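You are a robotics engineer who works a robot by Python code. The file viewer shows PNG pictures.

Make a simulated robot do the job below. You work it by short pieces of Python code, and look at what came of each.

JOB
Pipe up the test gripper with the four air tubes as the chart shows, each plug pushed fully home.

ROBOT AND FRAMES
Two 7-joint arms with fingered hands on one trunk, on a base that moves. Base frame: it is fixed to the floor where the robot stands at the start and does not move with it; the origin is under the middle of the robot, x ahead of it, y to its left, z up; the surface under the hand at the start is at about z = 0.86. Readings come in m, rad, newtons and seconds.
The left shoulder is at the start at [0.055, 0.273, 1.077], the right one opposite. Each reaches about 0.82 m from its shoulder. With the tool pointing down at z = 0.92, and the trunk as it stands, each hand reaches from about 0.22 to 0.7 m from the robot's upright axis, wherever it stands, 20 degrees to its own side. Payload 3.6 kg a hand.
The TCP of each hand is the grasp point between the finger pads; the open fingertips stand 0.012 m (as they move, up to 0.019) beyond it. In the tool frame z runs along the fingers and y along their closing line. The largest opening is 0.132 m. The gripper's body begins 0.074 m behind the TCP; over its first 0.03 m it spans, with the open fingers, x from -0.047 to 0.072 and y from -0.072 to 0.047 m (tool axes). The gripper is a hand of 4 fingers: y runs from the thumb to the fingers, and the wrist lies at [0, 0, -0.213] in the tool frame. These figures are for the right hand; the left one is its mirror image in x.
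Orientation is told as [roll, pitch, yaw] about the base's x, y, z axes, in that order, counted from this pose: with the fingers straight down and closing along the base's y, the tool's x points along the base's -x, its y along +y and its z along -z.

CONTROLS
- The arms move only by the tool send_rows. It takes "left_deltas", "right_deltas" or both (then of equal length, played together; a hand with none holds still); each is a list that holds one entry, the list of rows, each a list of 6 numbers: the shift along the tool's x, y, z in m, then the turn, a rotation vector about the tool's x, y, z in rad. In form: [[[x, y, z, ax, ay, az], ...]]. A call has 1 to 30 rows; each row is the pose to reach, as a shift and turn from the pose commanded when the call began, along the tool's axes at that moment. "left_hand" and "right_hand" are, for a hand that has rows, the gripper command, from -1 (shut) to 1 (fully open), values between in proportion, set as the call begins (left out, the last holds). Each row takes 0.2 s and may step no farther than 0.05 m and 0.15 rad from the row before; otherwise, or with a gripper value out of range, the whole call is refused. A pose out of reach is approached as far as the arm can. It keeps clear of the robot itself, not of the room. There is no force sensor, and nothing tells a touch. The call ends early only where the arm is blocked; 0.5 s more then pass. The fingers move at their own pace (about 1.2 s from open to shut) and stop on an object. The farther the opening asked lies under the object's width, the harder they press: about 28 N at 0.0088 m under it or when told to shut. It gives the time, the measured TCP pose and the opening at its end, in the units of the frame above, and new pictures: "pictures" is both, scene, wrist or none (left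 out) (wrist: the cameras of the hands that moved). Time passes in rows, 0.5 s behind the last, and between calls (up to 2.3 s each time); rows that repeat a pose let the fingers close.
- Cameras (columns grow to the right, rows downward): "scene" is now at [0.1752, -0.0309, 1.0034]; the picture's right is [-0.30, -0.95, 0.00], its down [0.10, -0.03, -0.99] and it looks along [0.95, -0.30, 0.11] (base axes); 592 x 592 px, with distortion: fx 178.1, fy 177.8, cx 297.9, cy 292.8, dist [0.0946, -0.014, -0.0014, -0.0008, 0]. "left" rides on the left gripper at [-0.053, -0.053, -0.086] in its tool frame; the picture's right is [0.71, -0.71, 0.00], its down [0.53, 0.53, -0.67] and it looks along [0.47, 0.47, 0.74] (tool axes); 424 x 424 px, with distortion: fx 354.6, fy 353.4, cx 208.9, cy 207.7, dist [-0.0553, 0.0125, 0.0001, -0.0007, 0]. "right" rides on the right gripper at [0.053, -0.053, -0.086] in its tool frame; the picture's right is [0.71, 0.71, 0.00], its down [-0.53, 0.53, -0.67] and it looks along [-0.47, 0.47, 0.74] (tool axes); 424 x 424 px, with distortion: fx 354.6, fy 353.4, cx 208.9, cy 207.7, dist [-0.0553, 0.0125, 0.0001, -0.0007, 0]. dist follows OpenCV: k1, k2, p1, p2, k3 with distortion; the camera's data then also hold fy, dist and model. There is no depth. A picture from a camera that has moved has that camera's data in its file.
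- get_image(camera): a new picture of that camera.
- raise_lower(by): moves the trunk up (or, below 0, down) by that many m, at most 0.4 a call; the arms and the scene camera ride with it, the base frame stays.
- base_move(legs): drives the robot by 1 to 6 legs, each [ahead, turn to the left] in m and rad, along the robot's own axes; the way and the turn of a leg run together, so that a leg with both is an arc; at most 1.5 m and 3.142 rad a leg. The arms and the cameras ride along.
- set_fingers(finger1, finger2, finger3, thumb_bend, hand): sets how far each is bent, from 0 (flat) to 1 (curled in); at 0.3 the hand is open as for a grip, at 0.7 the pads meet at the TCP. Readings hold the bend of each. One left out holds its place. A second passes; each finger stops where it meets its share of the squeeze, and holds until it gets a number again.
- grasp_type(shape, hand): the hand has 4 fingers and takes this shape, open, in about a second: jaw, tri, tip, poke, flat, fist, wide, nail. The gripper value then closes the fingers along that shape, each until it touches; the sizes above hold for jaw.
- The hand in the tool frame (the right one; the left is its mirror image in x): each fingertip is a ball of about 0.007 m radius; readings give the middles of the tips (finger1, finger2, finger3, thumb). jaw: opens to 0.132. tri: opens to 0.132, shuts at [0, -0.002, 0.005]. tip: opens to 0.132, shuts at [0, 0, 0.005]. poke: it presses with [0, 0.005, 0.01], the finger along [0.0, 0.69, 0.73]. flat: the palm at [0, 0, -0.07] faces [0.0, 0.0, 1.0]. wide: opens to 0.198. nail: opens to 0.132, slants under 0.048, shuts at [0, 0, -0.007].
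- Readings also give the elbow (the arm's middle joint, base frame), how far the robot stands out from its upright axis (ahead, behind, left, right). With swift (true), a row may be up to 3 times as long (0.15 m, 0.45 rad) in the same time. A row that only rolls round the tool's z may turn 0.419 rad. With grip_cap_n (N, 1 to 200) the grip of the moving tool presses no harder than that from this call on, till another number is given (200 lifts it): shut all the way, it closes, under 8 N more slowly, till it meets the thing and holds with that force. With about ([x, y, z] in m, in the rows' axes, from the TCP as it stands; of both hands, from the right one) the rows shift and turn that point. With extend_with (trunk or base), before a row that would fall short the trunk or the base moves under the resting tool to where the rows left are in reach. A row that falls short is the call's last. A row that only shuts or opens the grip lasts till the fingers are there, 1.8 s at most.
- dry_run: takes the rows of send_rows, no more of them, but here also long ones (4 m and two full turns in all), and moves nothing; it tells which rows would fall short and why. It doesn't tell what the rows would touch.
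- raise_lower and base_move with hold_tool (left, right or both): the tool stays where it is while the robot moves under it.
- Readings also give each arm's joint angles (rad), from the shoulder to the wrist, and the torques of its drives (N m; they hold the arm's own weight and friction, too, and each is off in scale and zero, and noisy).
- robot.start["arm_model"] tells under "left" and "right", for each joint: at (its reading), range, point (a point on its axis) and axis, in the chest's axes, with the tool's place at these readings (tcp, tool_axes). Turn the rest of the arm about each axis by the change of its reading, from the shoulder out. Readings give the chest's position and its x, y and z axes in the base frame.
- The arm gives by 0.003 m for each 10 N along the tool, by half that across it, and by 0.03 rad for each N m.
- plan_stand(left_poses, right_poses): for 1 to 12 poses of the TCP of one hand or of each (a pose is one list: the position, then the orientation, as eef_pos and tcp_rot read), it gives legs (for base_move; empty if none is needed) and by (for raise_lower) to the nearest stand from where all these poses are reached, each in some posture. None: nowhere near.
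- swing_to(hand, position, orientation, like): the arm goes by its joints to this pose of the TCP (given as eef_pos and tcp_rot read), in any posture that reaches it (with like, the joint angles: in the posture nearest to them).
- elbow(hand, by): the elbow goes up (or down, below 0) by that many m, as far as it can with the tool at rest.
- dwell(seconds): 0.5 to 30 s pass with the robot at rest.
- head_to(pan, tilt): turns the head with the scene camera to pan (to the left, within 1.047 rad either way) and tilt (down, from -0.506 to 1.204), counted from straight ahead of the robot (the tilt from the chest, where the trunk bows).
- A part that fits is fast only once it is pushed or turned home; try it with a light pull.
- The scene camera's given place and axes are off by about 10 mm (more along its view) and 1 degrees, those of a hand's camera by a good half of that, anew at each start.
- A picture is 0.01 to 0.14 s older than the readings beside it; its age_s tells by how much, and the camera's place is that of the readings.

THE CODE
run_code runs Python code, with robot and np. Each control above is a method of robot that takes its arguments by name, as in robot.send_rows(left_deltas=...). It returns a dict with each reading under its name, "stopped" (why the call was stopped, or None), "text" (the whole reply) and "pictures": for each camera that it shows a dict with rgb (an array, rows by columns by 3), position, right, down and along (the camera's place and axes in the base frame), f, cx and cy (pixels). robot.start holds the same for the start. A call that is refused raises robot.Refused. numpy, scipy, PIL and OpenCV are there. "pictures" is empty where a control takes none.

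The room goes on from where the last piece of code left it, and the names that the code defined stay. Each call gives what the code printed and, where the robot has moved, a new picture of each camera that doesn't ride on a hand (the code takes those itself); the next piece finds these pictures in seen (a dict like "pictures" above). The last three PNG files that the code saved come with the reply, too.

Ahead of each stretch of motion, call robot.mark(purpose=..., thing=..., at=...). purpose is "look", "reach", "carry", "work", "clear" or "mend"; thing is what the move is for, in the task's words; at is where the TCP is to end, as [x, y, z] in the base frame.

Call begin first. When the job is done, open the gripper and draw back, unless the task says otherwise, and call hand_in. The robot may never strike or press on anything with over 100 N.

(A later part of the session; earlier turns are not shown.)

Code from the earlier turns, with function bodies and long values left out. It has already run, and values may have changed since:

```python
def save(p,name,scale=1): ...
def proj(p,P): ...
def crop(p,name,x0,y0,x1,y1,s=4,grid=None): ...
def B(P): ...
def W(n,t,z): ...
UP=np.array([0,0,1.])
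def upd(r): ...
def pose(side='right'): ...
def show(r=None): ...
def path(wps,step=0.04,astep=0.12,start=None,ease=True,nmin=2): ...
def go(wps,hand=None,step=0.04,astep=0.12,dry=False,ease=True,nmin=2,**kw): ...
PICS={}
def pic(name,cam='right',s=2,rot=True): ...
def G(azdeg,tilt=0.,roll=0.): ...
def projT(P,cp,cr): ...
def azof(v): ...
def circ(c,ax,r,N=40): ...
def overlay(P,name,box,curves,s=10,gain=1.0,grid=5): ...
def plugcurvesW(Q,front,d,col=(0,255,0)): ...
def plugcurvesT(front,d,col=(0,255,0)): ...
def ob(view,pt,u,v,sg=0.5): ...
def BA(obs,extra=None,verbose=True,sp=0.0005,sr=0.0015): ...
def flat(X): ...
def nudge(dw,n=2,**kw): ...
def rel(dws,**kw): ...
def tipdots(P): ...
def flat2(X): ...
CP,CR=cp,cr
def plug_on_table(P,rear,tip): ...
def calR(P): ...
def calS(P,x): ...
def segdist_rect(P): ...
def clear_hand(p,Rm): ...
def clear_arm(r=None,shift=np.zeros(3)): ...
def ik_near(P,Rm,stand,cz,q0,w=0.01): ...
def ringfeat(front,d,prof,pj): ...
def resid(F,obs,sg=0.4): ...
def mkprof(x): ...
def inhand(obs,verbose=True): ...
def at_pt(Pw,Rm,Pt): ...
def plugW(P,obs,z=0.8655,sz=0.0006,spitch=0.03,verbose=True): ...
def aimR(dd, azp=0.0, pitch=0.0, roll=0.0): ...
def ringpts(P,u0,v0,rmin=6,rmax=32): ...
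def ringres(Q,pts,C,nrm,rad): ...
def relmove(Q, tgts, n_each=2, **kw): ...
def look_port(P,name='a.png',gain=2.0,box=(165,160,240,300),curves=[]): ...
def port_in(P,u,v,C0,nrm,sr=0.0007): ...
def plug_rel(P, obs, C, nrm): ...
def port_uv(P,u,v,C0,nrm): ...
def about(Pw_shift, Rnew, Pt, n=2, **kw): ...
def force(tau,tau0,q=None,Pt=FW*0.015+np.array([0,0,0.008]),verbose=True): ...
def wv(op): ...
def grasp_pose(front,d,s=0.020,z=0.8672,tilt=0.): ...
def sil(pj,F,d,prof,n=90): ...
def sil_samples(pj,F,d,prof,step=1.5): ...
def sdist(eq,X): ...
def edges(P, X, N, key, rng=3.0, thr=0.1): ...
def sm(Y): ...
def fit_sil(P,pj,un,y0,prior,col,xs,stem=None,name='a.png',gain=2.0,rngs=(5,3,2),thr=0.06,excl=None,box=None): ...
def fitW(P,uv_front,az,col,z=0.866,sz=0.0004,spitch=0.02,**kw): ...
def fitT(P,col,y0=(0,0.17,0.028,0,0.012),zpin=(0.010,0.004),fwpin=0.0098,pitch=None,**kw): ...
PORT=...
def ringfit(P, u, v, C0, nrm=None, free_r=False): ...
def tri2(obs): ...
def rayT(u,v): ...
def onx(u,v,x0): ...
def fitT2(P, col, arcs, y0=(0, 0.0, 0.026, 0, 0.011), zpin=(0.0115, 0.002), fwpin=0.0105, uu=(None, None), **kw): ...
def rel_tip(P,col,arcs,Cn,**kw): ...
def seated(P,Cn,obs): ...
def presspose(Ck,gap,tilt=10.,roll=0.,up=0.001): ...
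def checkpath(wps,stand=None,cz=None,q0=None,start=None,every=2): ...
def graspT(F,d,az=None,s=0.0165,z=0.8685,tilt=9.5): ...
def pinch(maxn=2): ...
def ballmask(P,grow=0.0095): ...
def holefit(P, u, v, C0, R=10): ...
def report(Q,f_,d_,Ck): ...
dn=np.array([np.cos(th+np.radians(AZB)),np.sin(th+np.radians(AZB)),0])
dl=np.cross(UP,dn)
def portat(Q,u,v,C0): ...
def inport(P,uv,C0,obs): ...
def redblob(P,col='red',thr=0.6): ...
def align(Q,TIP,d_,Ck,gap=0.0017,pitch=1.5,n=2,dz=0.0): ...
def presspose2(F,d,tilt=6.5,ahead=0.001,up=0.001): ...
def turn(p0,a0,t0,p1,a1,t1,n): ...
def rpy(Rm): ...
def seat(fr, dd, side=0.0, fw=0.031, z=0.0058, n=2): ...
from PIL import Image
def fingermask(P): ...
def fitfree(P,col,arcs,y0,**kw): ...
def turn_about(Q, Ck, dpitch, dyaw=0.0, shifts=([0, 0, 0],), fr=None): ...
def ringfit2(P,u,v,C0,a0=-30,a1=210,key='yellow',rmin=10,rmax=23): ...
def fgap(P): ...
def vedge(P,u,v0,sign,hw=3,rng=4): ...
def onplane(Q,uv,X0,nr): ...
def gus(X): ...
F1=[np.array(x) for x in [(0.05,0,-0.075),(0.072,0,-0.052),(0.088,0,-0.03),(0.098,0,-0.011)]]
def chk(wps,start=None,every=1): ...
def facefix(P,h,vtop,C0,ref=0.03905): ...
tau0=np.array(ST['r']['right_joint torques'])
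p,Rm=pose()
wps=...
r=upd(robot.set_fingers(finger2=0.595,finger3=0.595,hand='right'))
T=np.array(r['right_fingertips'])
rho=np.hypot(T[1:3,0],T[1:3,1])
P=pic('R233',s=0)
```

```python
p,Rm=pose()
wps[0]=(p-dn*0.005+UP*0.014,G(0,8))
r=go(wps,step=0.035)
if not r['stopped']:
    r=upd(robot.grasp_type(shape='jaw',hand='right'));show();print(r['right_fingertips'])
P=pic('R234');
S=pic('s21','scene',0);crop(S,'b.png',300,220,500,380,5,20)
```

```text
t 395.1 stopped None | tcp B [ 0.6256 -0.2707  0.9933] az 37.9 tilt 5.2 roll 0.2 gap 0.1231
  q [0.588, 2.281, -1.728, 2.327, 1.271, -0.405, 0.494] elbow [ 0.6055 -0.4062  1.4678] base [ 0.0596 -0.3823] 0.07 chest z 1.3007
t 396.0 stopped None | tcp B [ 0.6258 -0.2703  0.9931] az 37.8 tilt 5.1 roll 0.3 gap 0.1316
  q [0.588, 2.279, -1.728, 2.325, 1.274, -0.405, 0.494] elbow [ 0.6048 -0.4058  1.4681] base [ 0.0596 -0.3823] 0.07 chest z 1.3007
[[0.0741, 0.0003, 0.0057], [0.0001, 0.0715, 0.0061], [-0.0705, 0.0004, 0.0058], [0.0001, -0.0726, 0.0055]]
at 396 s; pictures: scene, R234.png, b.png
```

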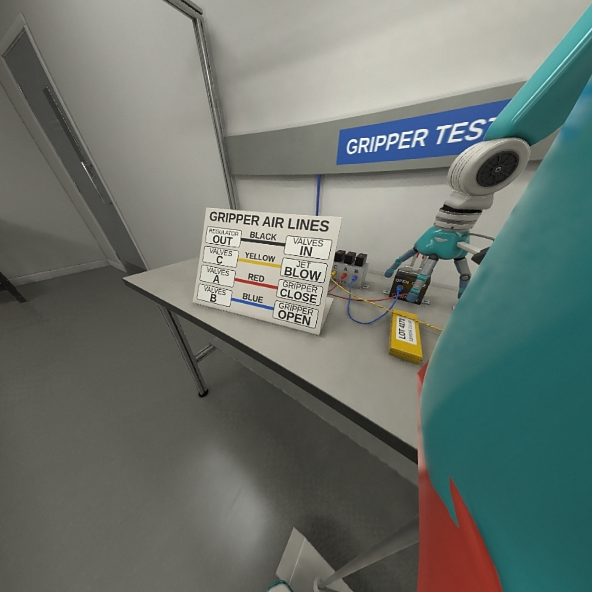

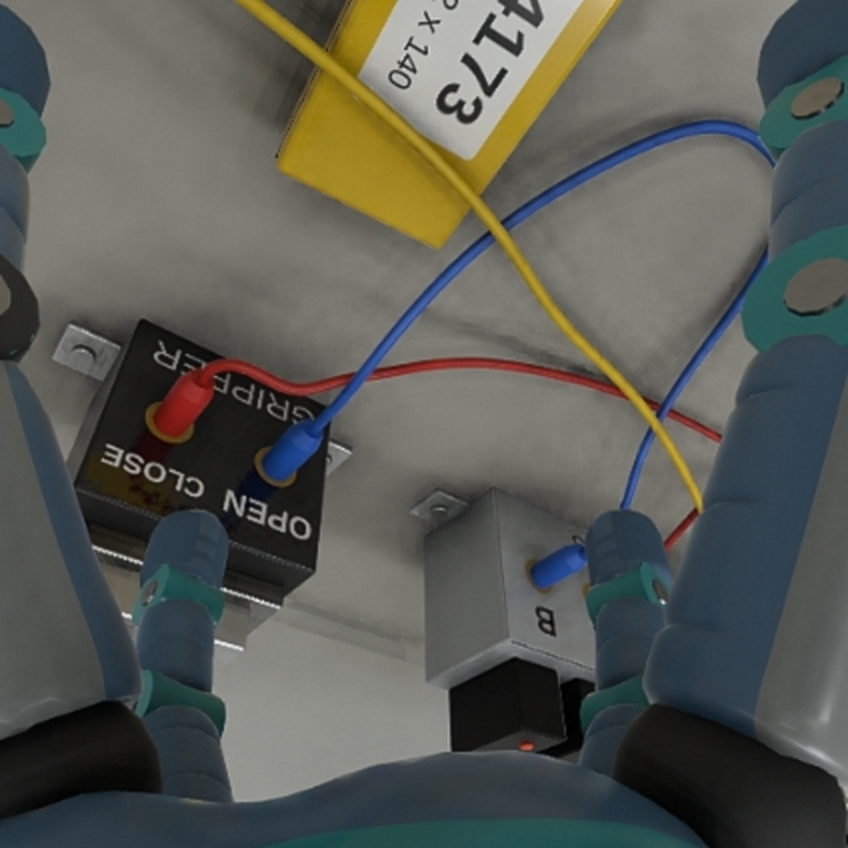

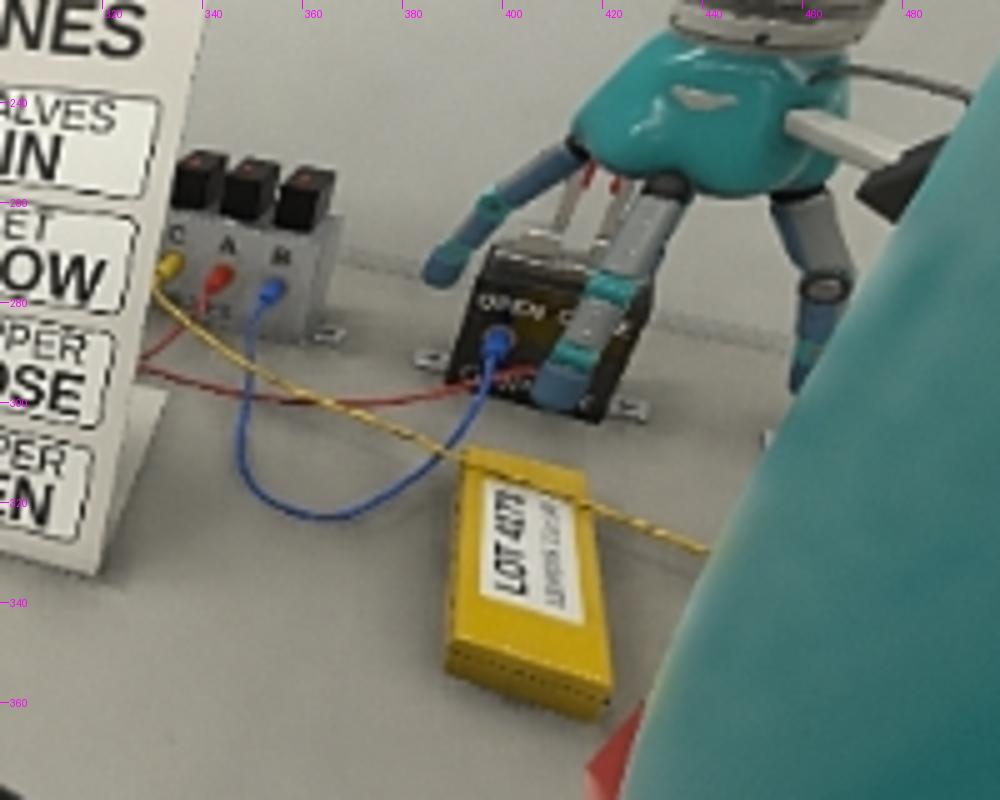

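```python
for nm in ('OUT','BLOW'):
    L=[]
    for k,Pk in PICS.items():
        try:
            X=PORT[nm];z=(X-np.array(Pk['position']))@np.array(Pk['along'])
            uv=proj(Pk,X[None])[0];h=np.asarray(Pk['rgb']).shape[0]
            v=(X-np.array(Pk['position']));ang=np.degrees(np.arccos(z/np.linalg.norm(v)))
            if z>0 and 5<uv[0]<h-5 and 5<uv[1]<h-5 and ang<(42 if h<500 else 70): L.append((k,uv.round().astype(int).tolist(),round(float(np.linalg.norm(v)),2)))
        except Exception as e: pass
    print(nm,L[-25:])
L_=pic('L9','left',2)
```

```text
OUT [('R52', [211, 246], 0.15), ('R53', [206, 249], 0.16), ('R54', [211, 257], 0.15), ('R55', [210, 255], 0.15), ('R56', [209, 245], 0.15), ('R57', [209, 238], 0.14), ('R58', [215, 237], 0.15), ('R59', [207, 281], 0.18), ('R60', [220, 213], 0.21), ('s1', [294, 261], 0.78), ('s2', [294, 261], 0.78), ('s3', [418, 290], 0.67), ('R99', [400, 258], 0.22), ('s4', [317, 267], 0.73), ('R124', [274, 127], 0.25), ('s5', [417, 290], 0.67), ('s6', [282, 259], 0.82), ('s7', [217, 243], 1.13), ('s9', [276, 258], 0.84), ('s10', [230, 246], 1.05), ('s11', [293, 261], 0.79), ('R214', [327, 389], 0.28), ('s20', [293, 261], 0.79), ('R234', [414, 349], 0.55), ('s21', [293, 261], 0.79)]
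BLOW [('s9', [433, 294], 0.68), ('R158', [309, 285], 0.29), ('R159', [410, 148], 0.19), ('R162', [344, 266], 0.19), ('R181', [97, 162], 0.19), ('R182', [387, 314], 0.38), ('R183', [387, 314], 0.39), ('R188', [205, 263], 0.17), ('R189', [214, 254], 0.15), ('R190', [208, 248], 0.15), ('R191', [207, 245], 0.15), ('R192', [213, 245], 0.15), ('R193', [213, 237], 0.15), ('R194', [210, 233], 0.15), ('R195', [210, 230], 0.15), ('R196', [212, 232], 0.15), ('R197', [214, 241], 0.15), ('R198', [212, 240], 0.15), ('R199', [210, 222], 0.14), ('R200', [209, 225], 0.14), ('s10', [336, 271], 0.71), ('R201', [208, 233], 0.14), ('s11', [477, 302], 0.7), ('s20', [477, 302], 0.7), ('s21', [477, 302], 0.7)]
at 396 s; pictures: L9.png
```

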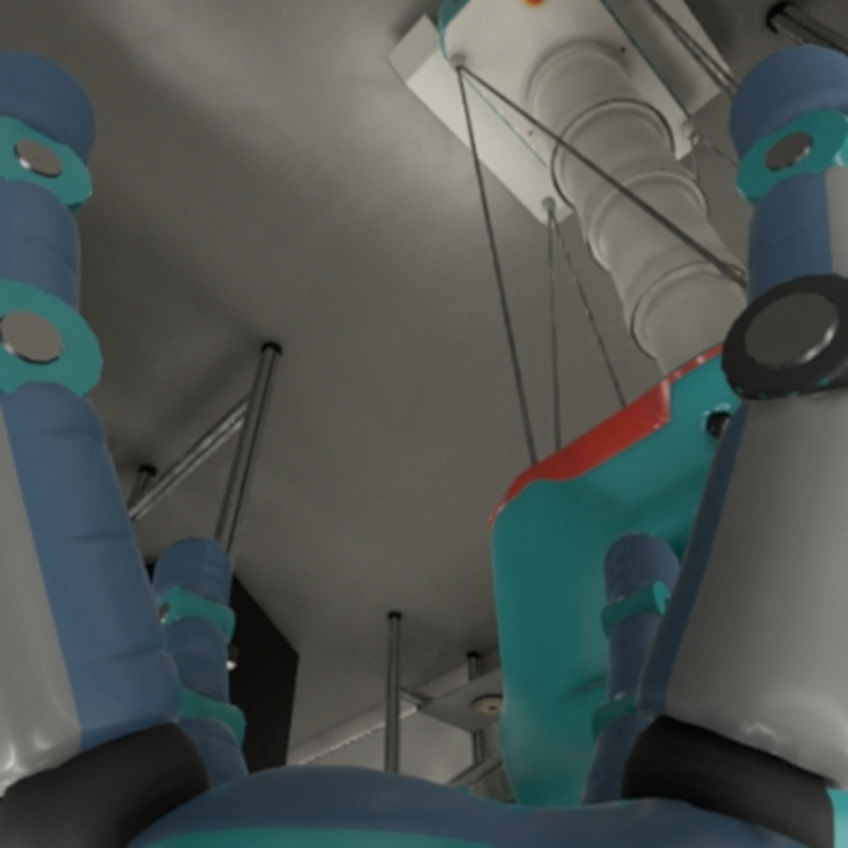

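```python
save(PICS['R214'],'a.png',2)
Pk=dict(PICS['R124']);Pk['rgb']=np.clip(np.asarray(Pk['rgb']).astype(float)*1.6,0,255);crop(Pk,'b.png',220,60,340,180,7)
# candidate end poses: where would BLOW fall in the hand picture?
for pp in [(W(0.61,-0.37,1.0),G(-5,5)),(W(0.60,-0.34,1.0),G(-20,5)),(W(0.62,-0.33,1.0),G(-25,5)),(W(0.62,-0.30,1.0),G(-35,5))]:
    print(B(pp[0]),projT(pp[1].T@(PORT['BLOW']-pp[0]),CP,CR)[0].round());go([pp],dry=True)
```

```text
[ 0.61 -0.37  1.  ] [[157. 246.]]
9 rows; every row is in reach
right fingertips at the last pose, as now bent (base frame): [[0.48, -0.43, 0.991], [0.577, -0.462, 0.999], [0.546, -0.559, 0.999], [0.449, -0.529, 0.991]]
[ 0.6  -0.34  1.  ] [[179. 262.]]
11 rows; every row is in reach
right fingertips at the last pose, as now bent (base frame): [[0.494, -0.392, 0.991], [0.58, -0.449, 0.999], [0.525, -0.534, 0.999], [0.439, -0.48, 0.991]]
[ 0.62 -0.33  1.  ] [[176. 254.]]
12 rows; every row is in reach
right fingertips at the last pose, as now bent (base frame): [[0.523, -0.386, 0.991], [0.603, -0.45, 0.999], [0.541, -0.529, 0.999], [0.46, -0.468, 0.991]]
[ 0.62 -0.3   1.  ] [[183. 267.]]
13 rows; every row is in reach
right fingertips at the last pose, as now bent (base frame): [[0.542, -0.356, 0.991], [0.61, -0.433, 0.999], [0.535, -0.501, 0.999], [0.466, -0.427, 0.991]]
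at 396 s; pictures: scene, a.png, b.png
```

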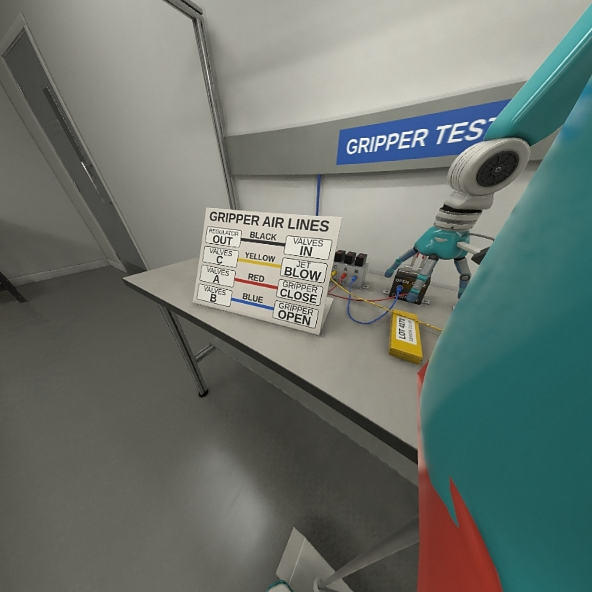

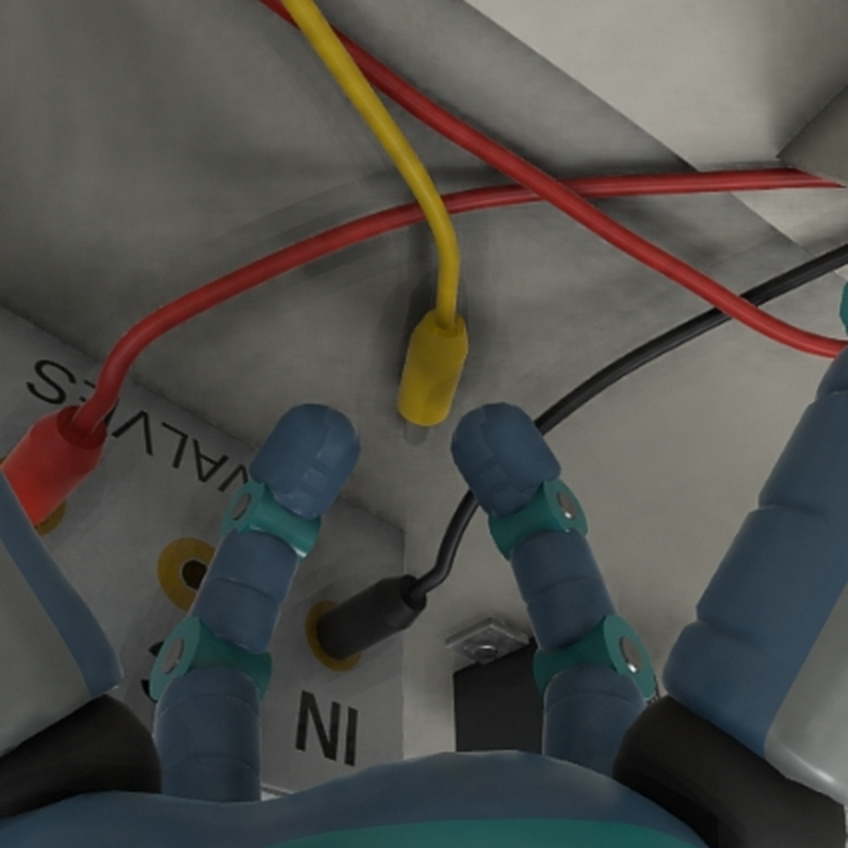

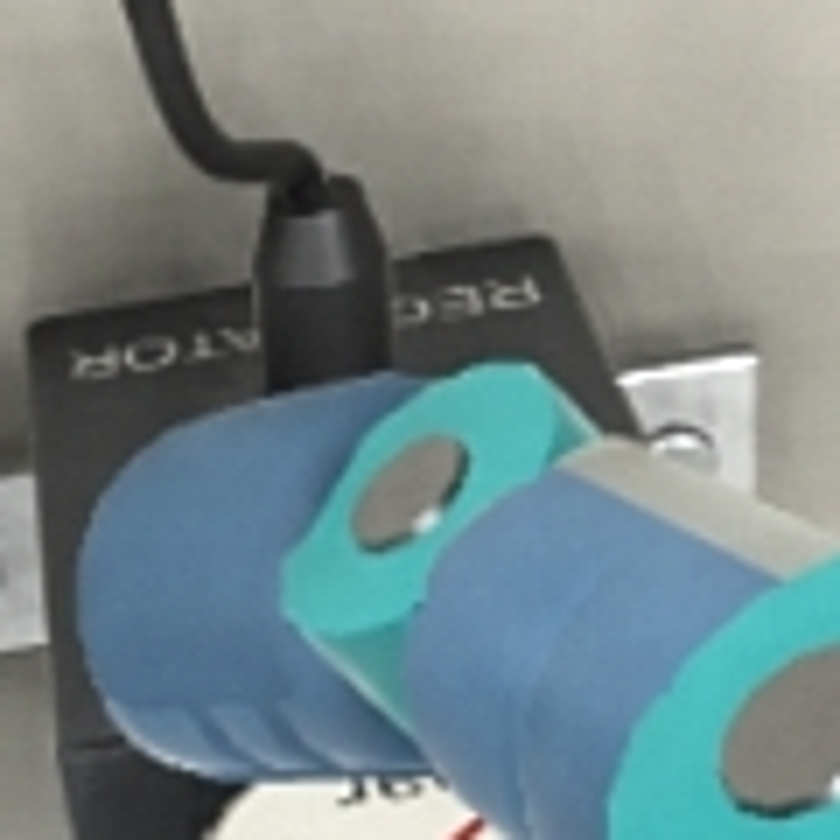

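```python
pp=(W(0.605,-0.35,1.0),G(-14,6))
robot.mark(purpose='look',thing='yellow plug in jet BLOW, after its tube was carried across',at=[float(x) for x in pp[0]])
r=go([pp],step=0.035,astep=0.135)
P=pic('R235');uv=proj(P,PORT['BLOW'][None])[0];print(uv)
Pk=dict(P);Pk['rgb']=np.clip(np.asarray(P['rgb']).astype(float)*1.4,0,255);u,v=uv.astype(int);crop(Pk,'b.png',u-45,v-55,u+45,v+35,9,10)
```

```text
t 398.3 stopped None | tcp B [ 0.6038 -0.3498  1.0016] az -13.8 tilt 6.3 roll -0.2 gap 0.1315
  q [0.77, 2.445, -2.058, 2.464, 1.021, -0.489, 1.431] elbow [ 0.579  -0.4567  1.4765] base [ 0.0596 -0.3823] 0.07 chest z 1.2998
[171.8039 250.8156]
at 398 s; pictures: scene, R235.png, b.png
```

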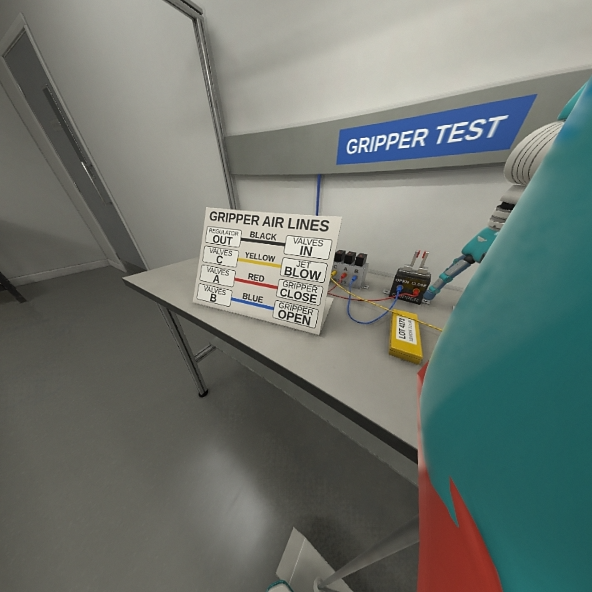

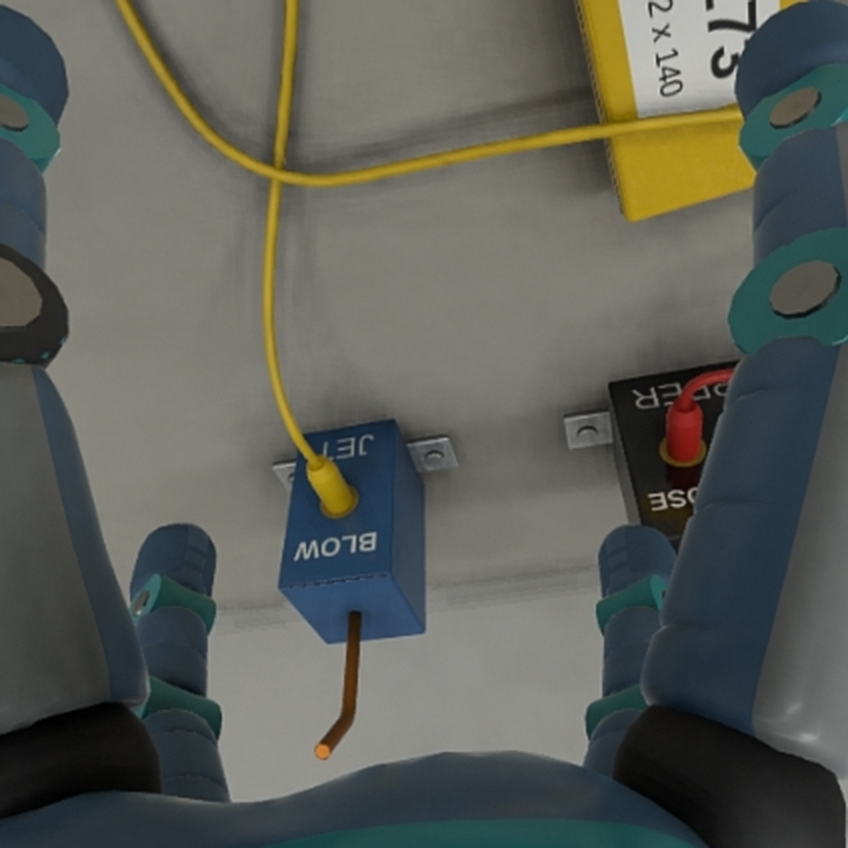

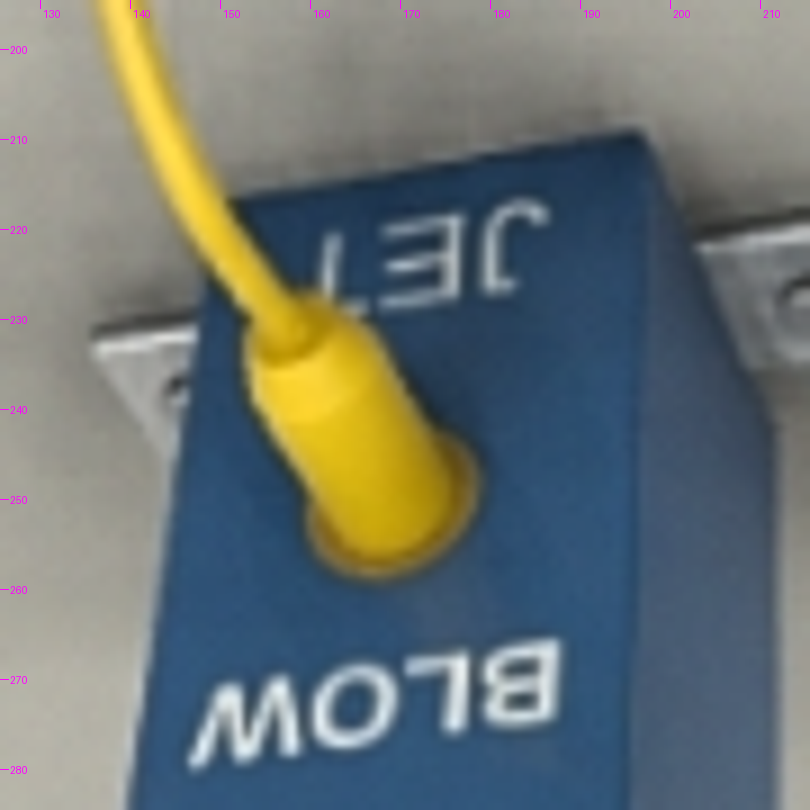

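```python
def zc(Pk,X,name,g=1.7):
    u,v=proj(Pk,X[None])[0].astype(int);Q_=dict(Pk);Q_['rgb']=np.clip(np.asarray(Pk['rgb']).astype(float)*g,0,255);crop(Q_,name,u-30,v-38,u+30,v+22,8);return Image.open(name).copy()
ims=[zc(PICS['R235'],PORT['CLOSE'],'t.png'),zc(PICS['R234'],PORT['CLOSE'],'t.png'),zc(PICS['R234'],PORT['OPEN'],'t.png'),zc(PICS['R234'],PORT['B'],'t.png')]
im=Image.new('RGB',(960,960));[im.paste(x,((i%2)*480,(i//2)*480)) for i,x in enumerate(ims)];im.save('a.png')
import os;os.remove('t.png')
```

```text
at 398 s; pictures: a.png
```

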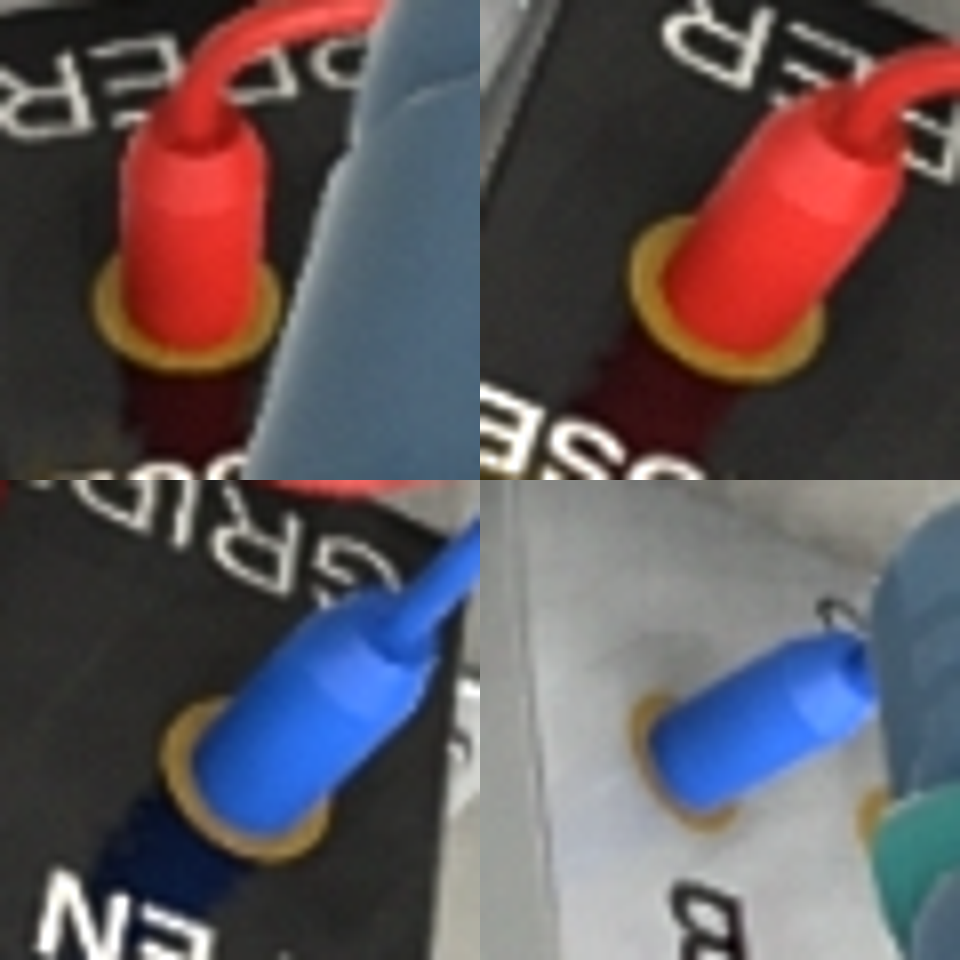

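Request:
hand_in()

```text
Handed in.
```

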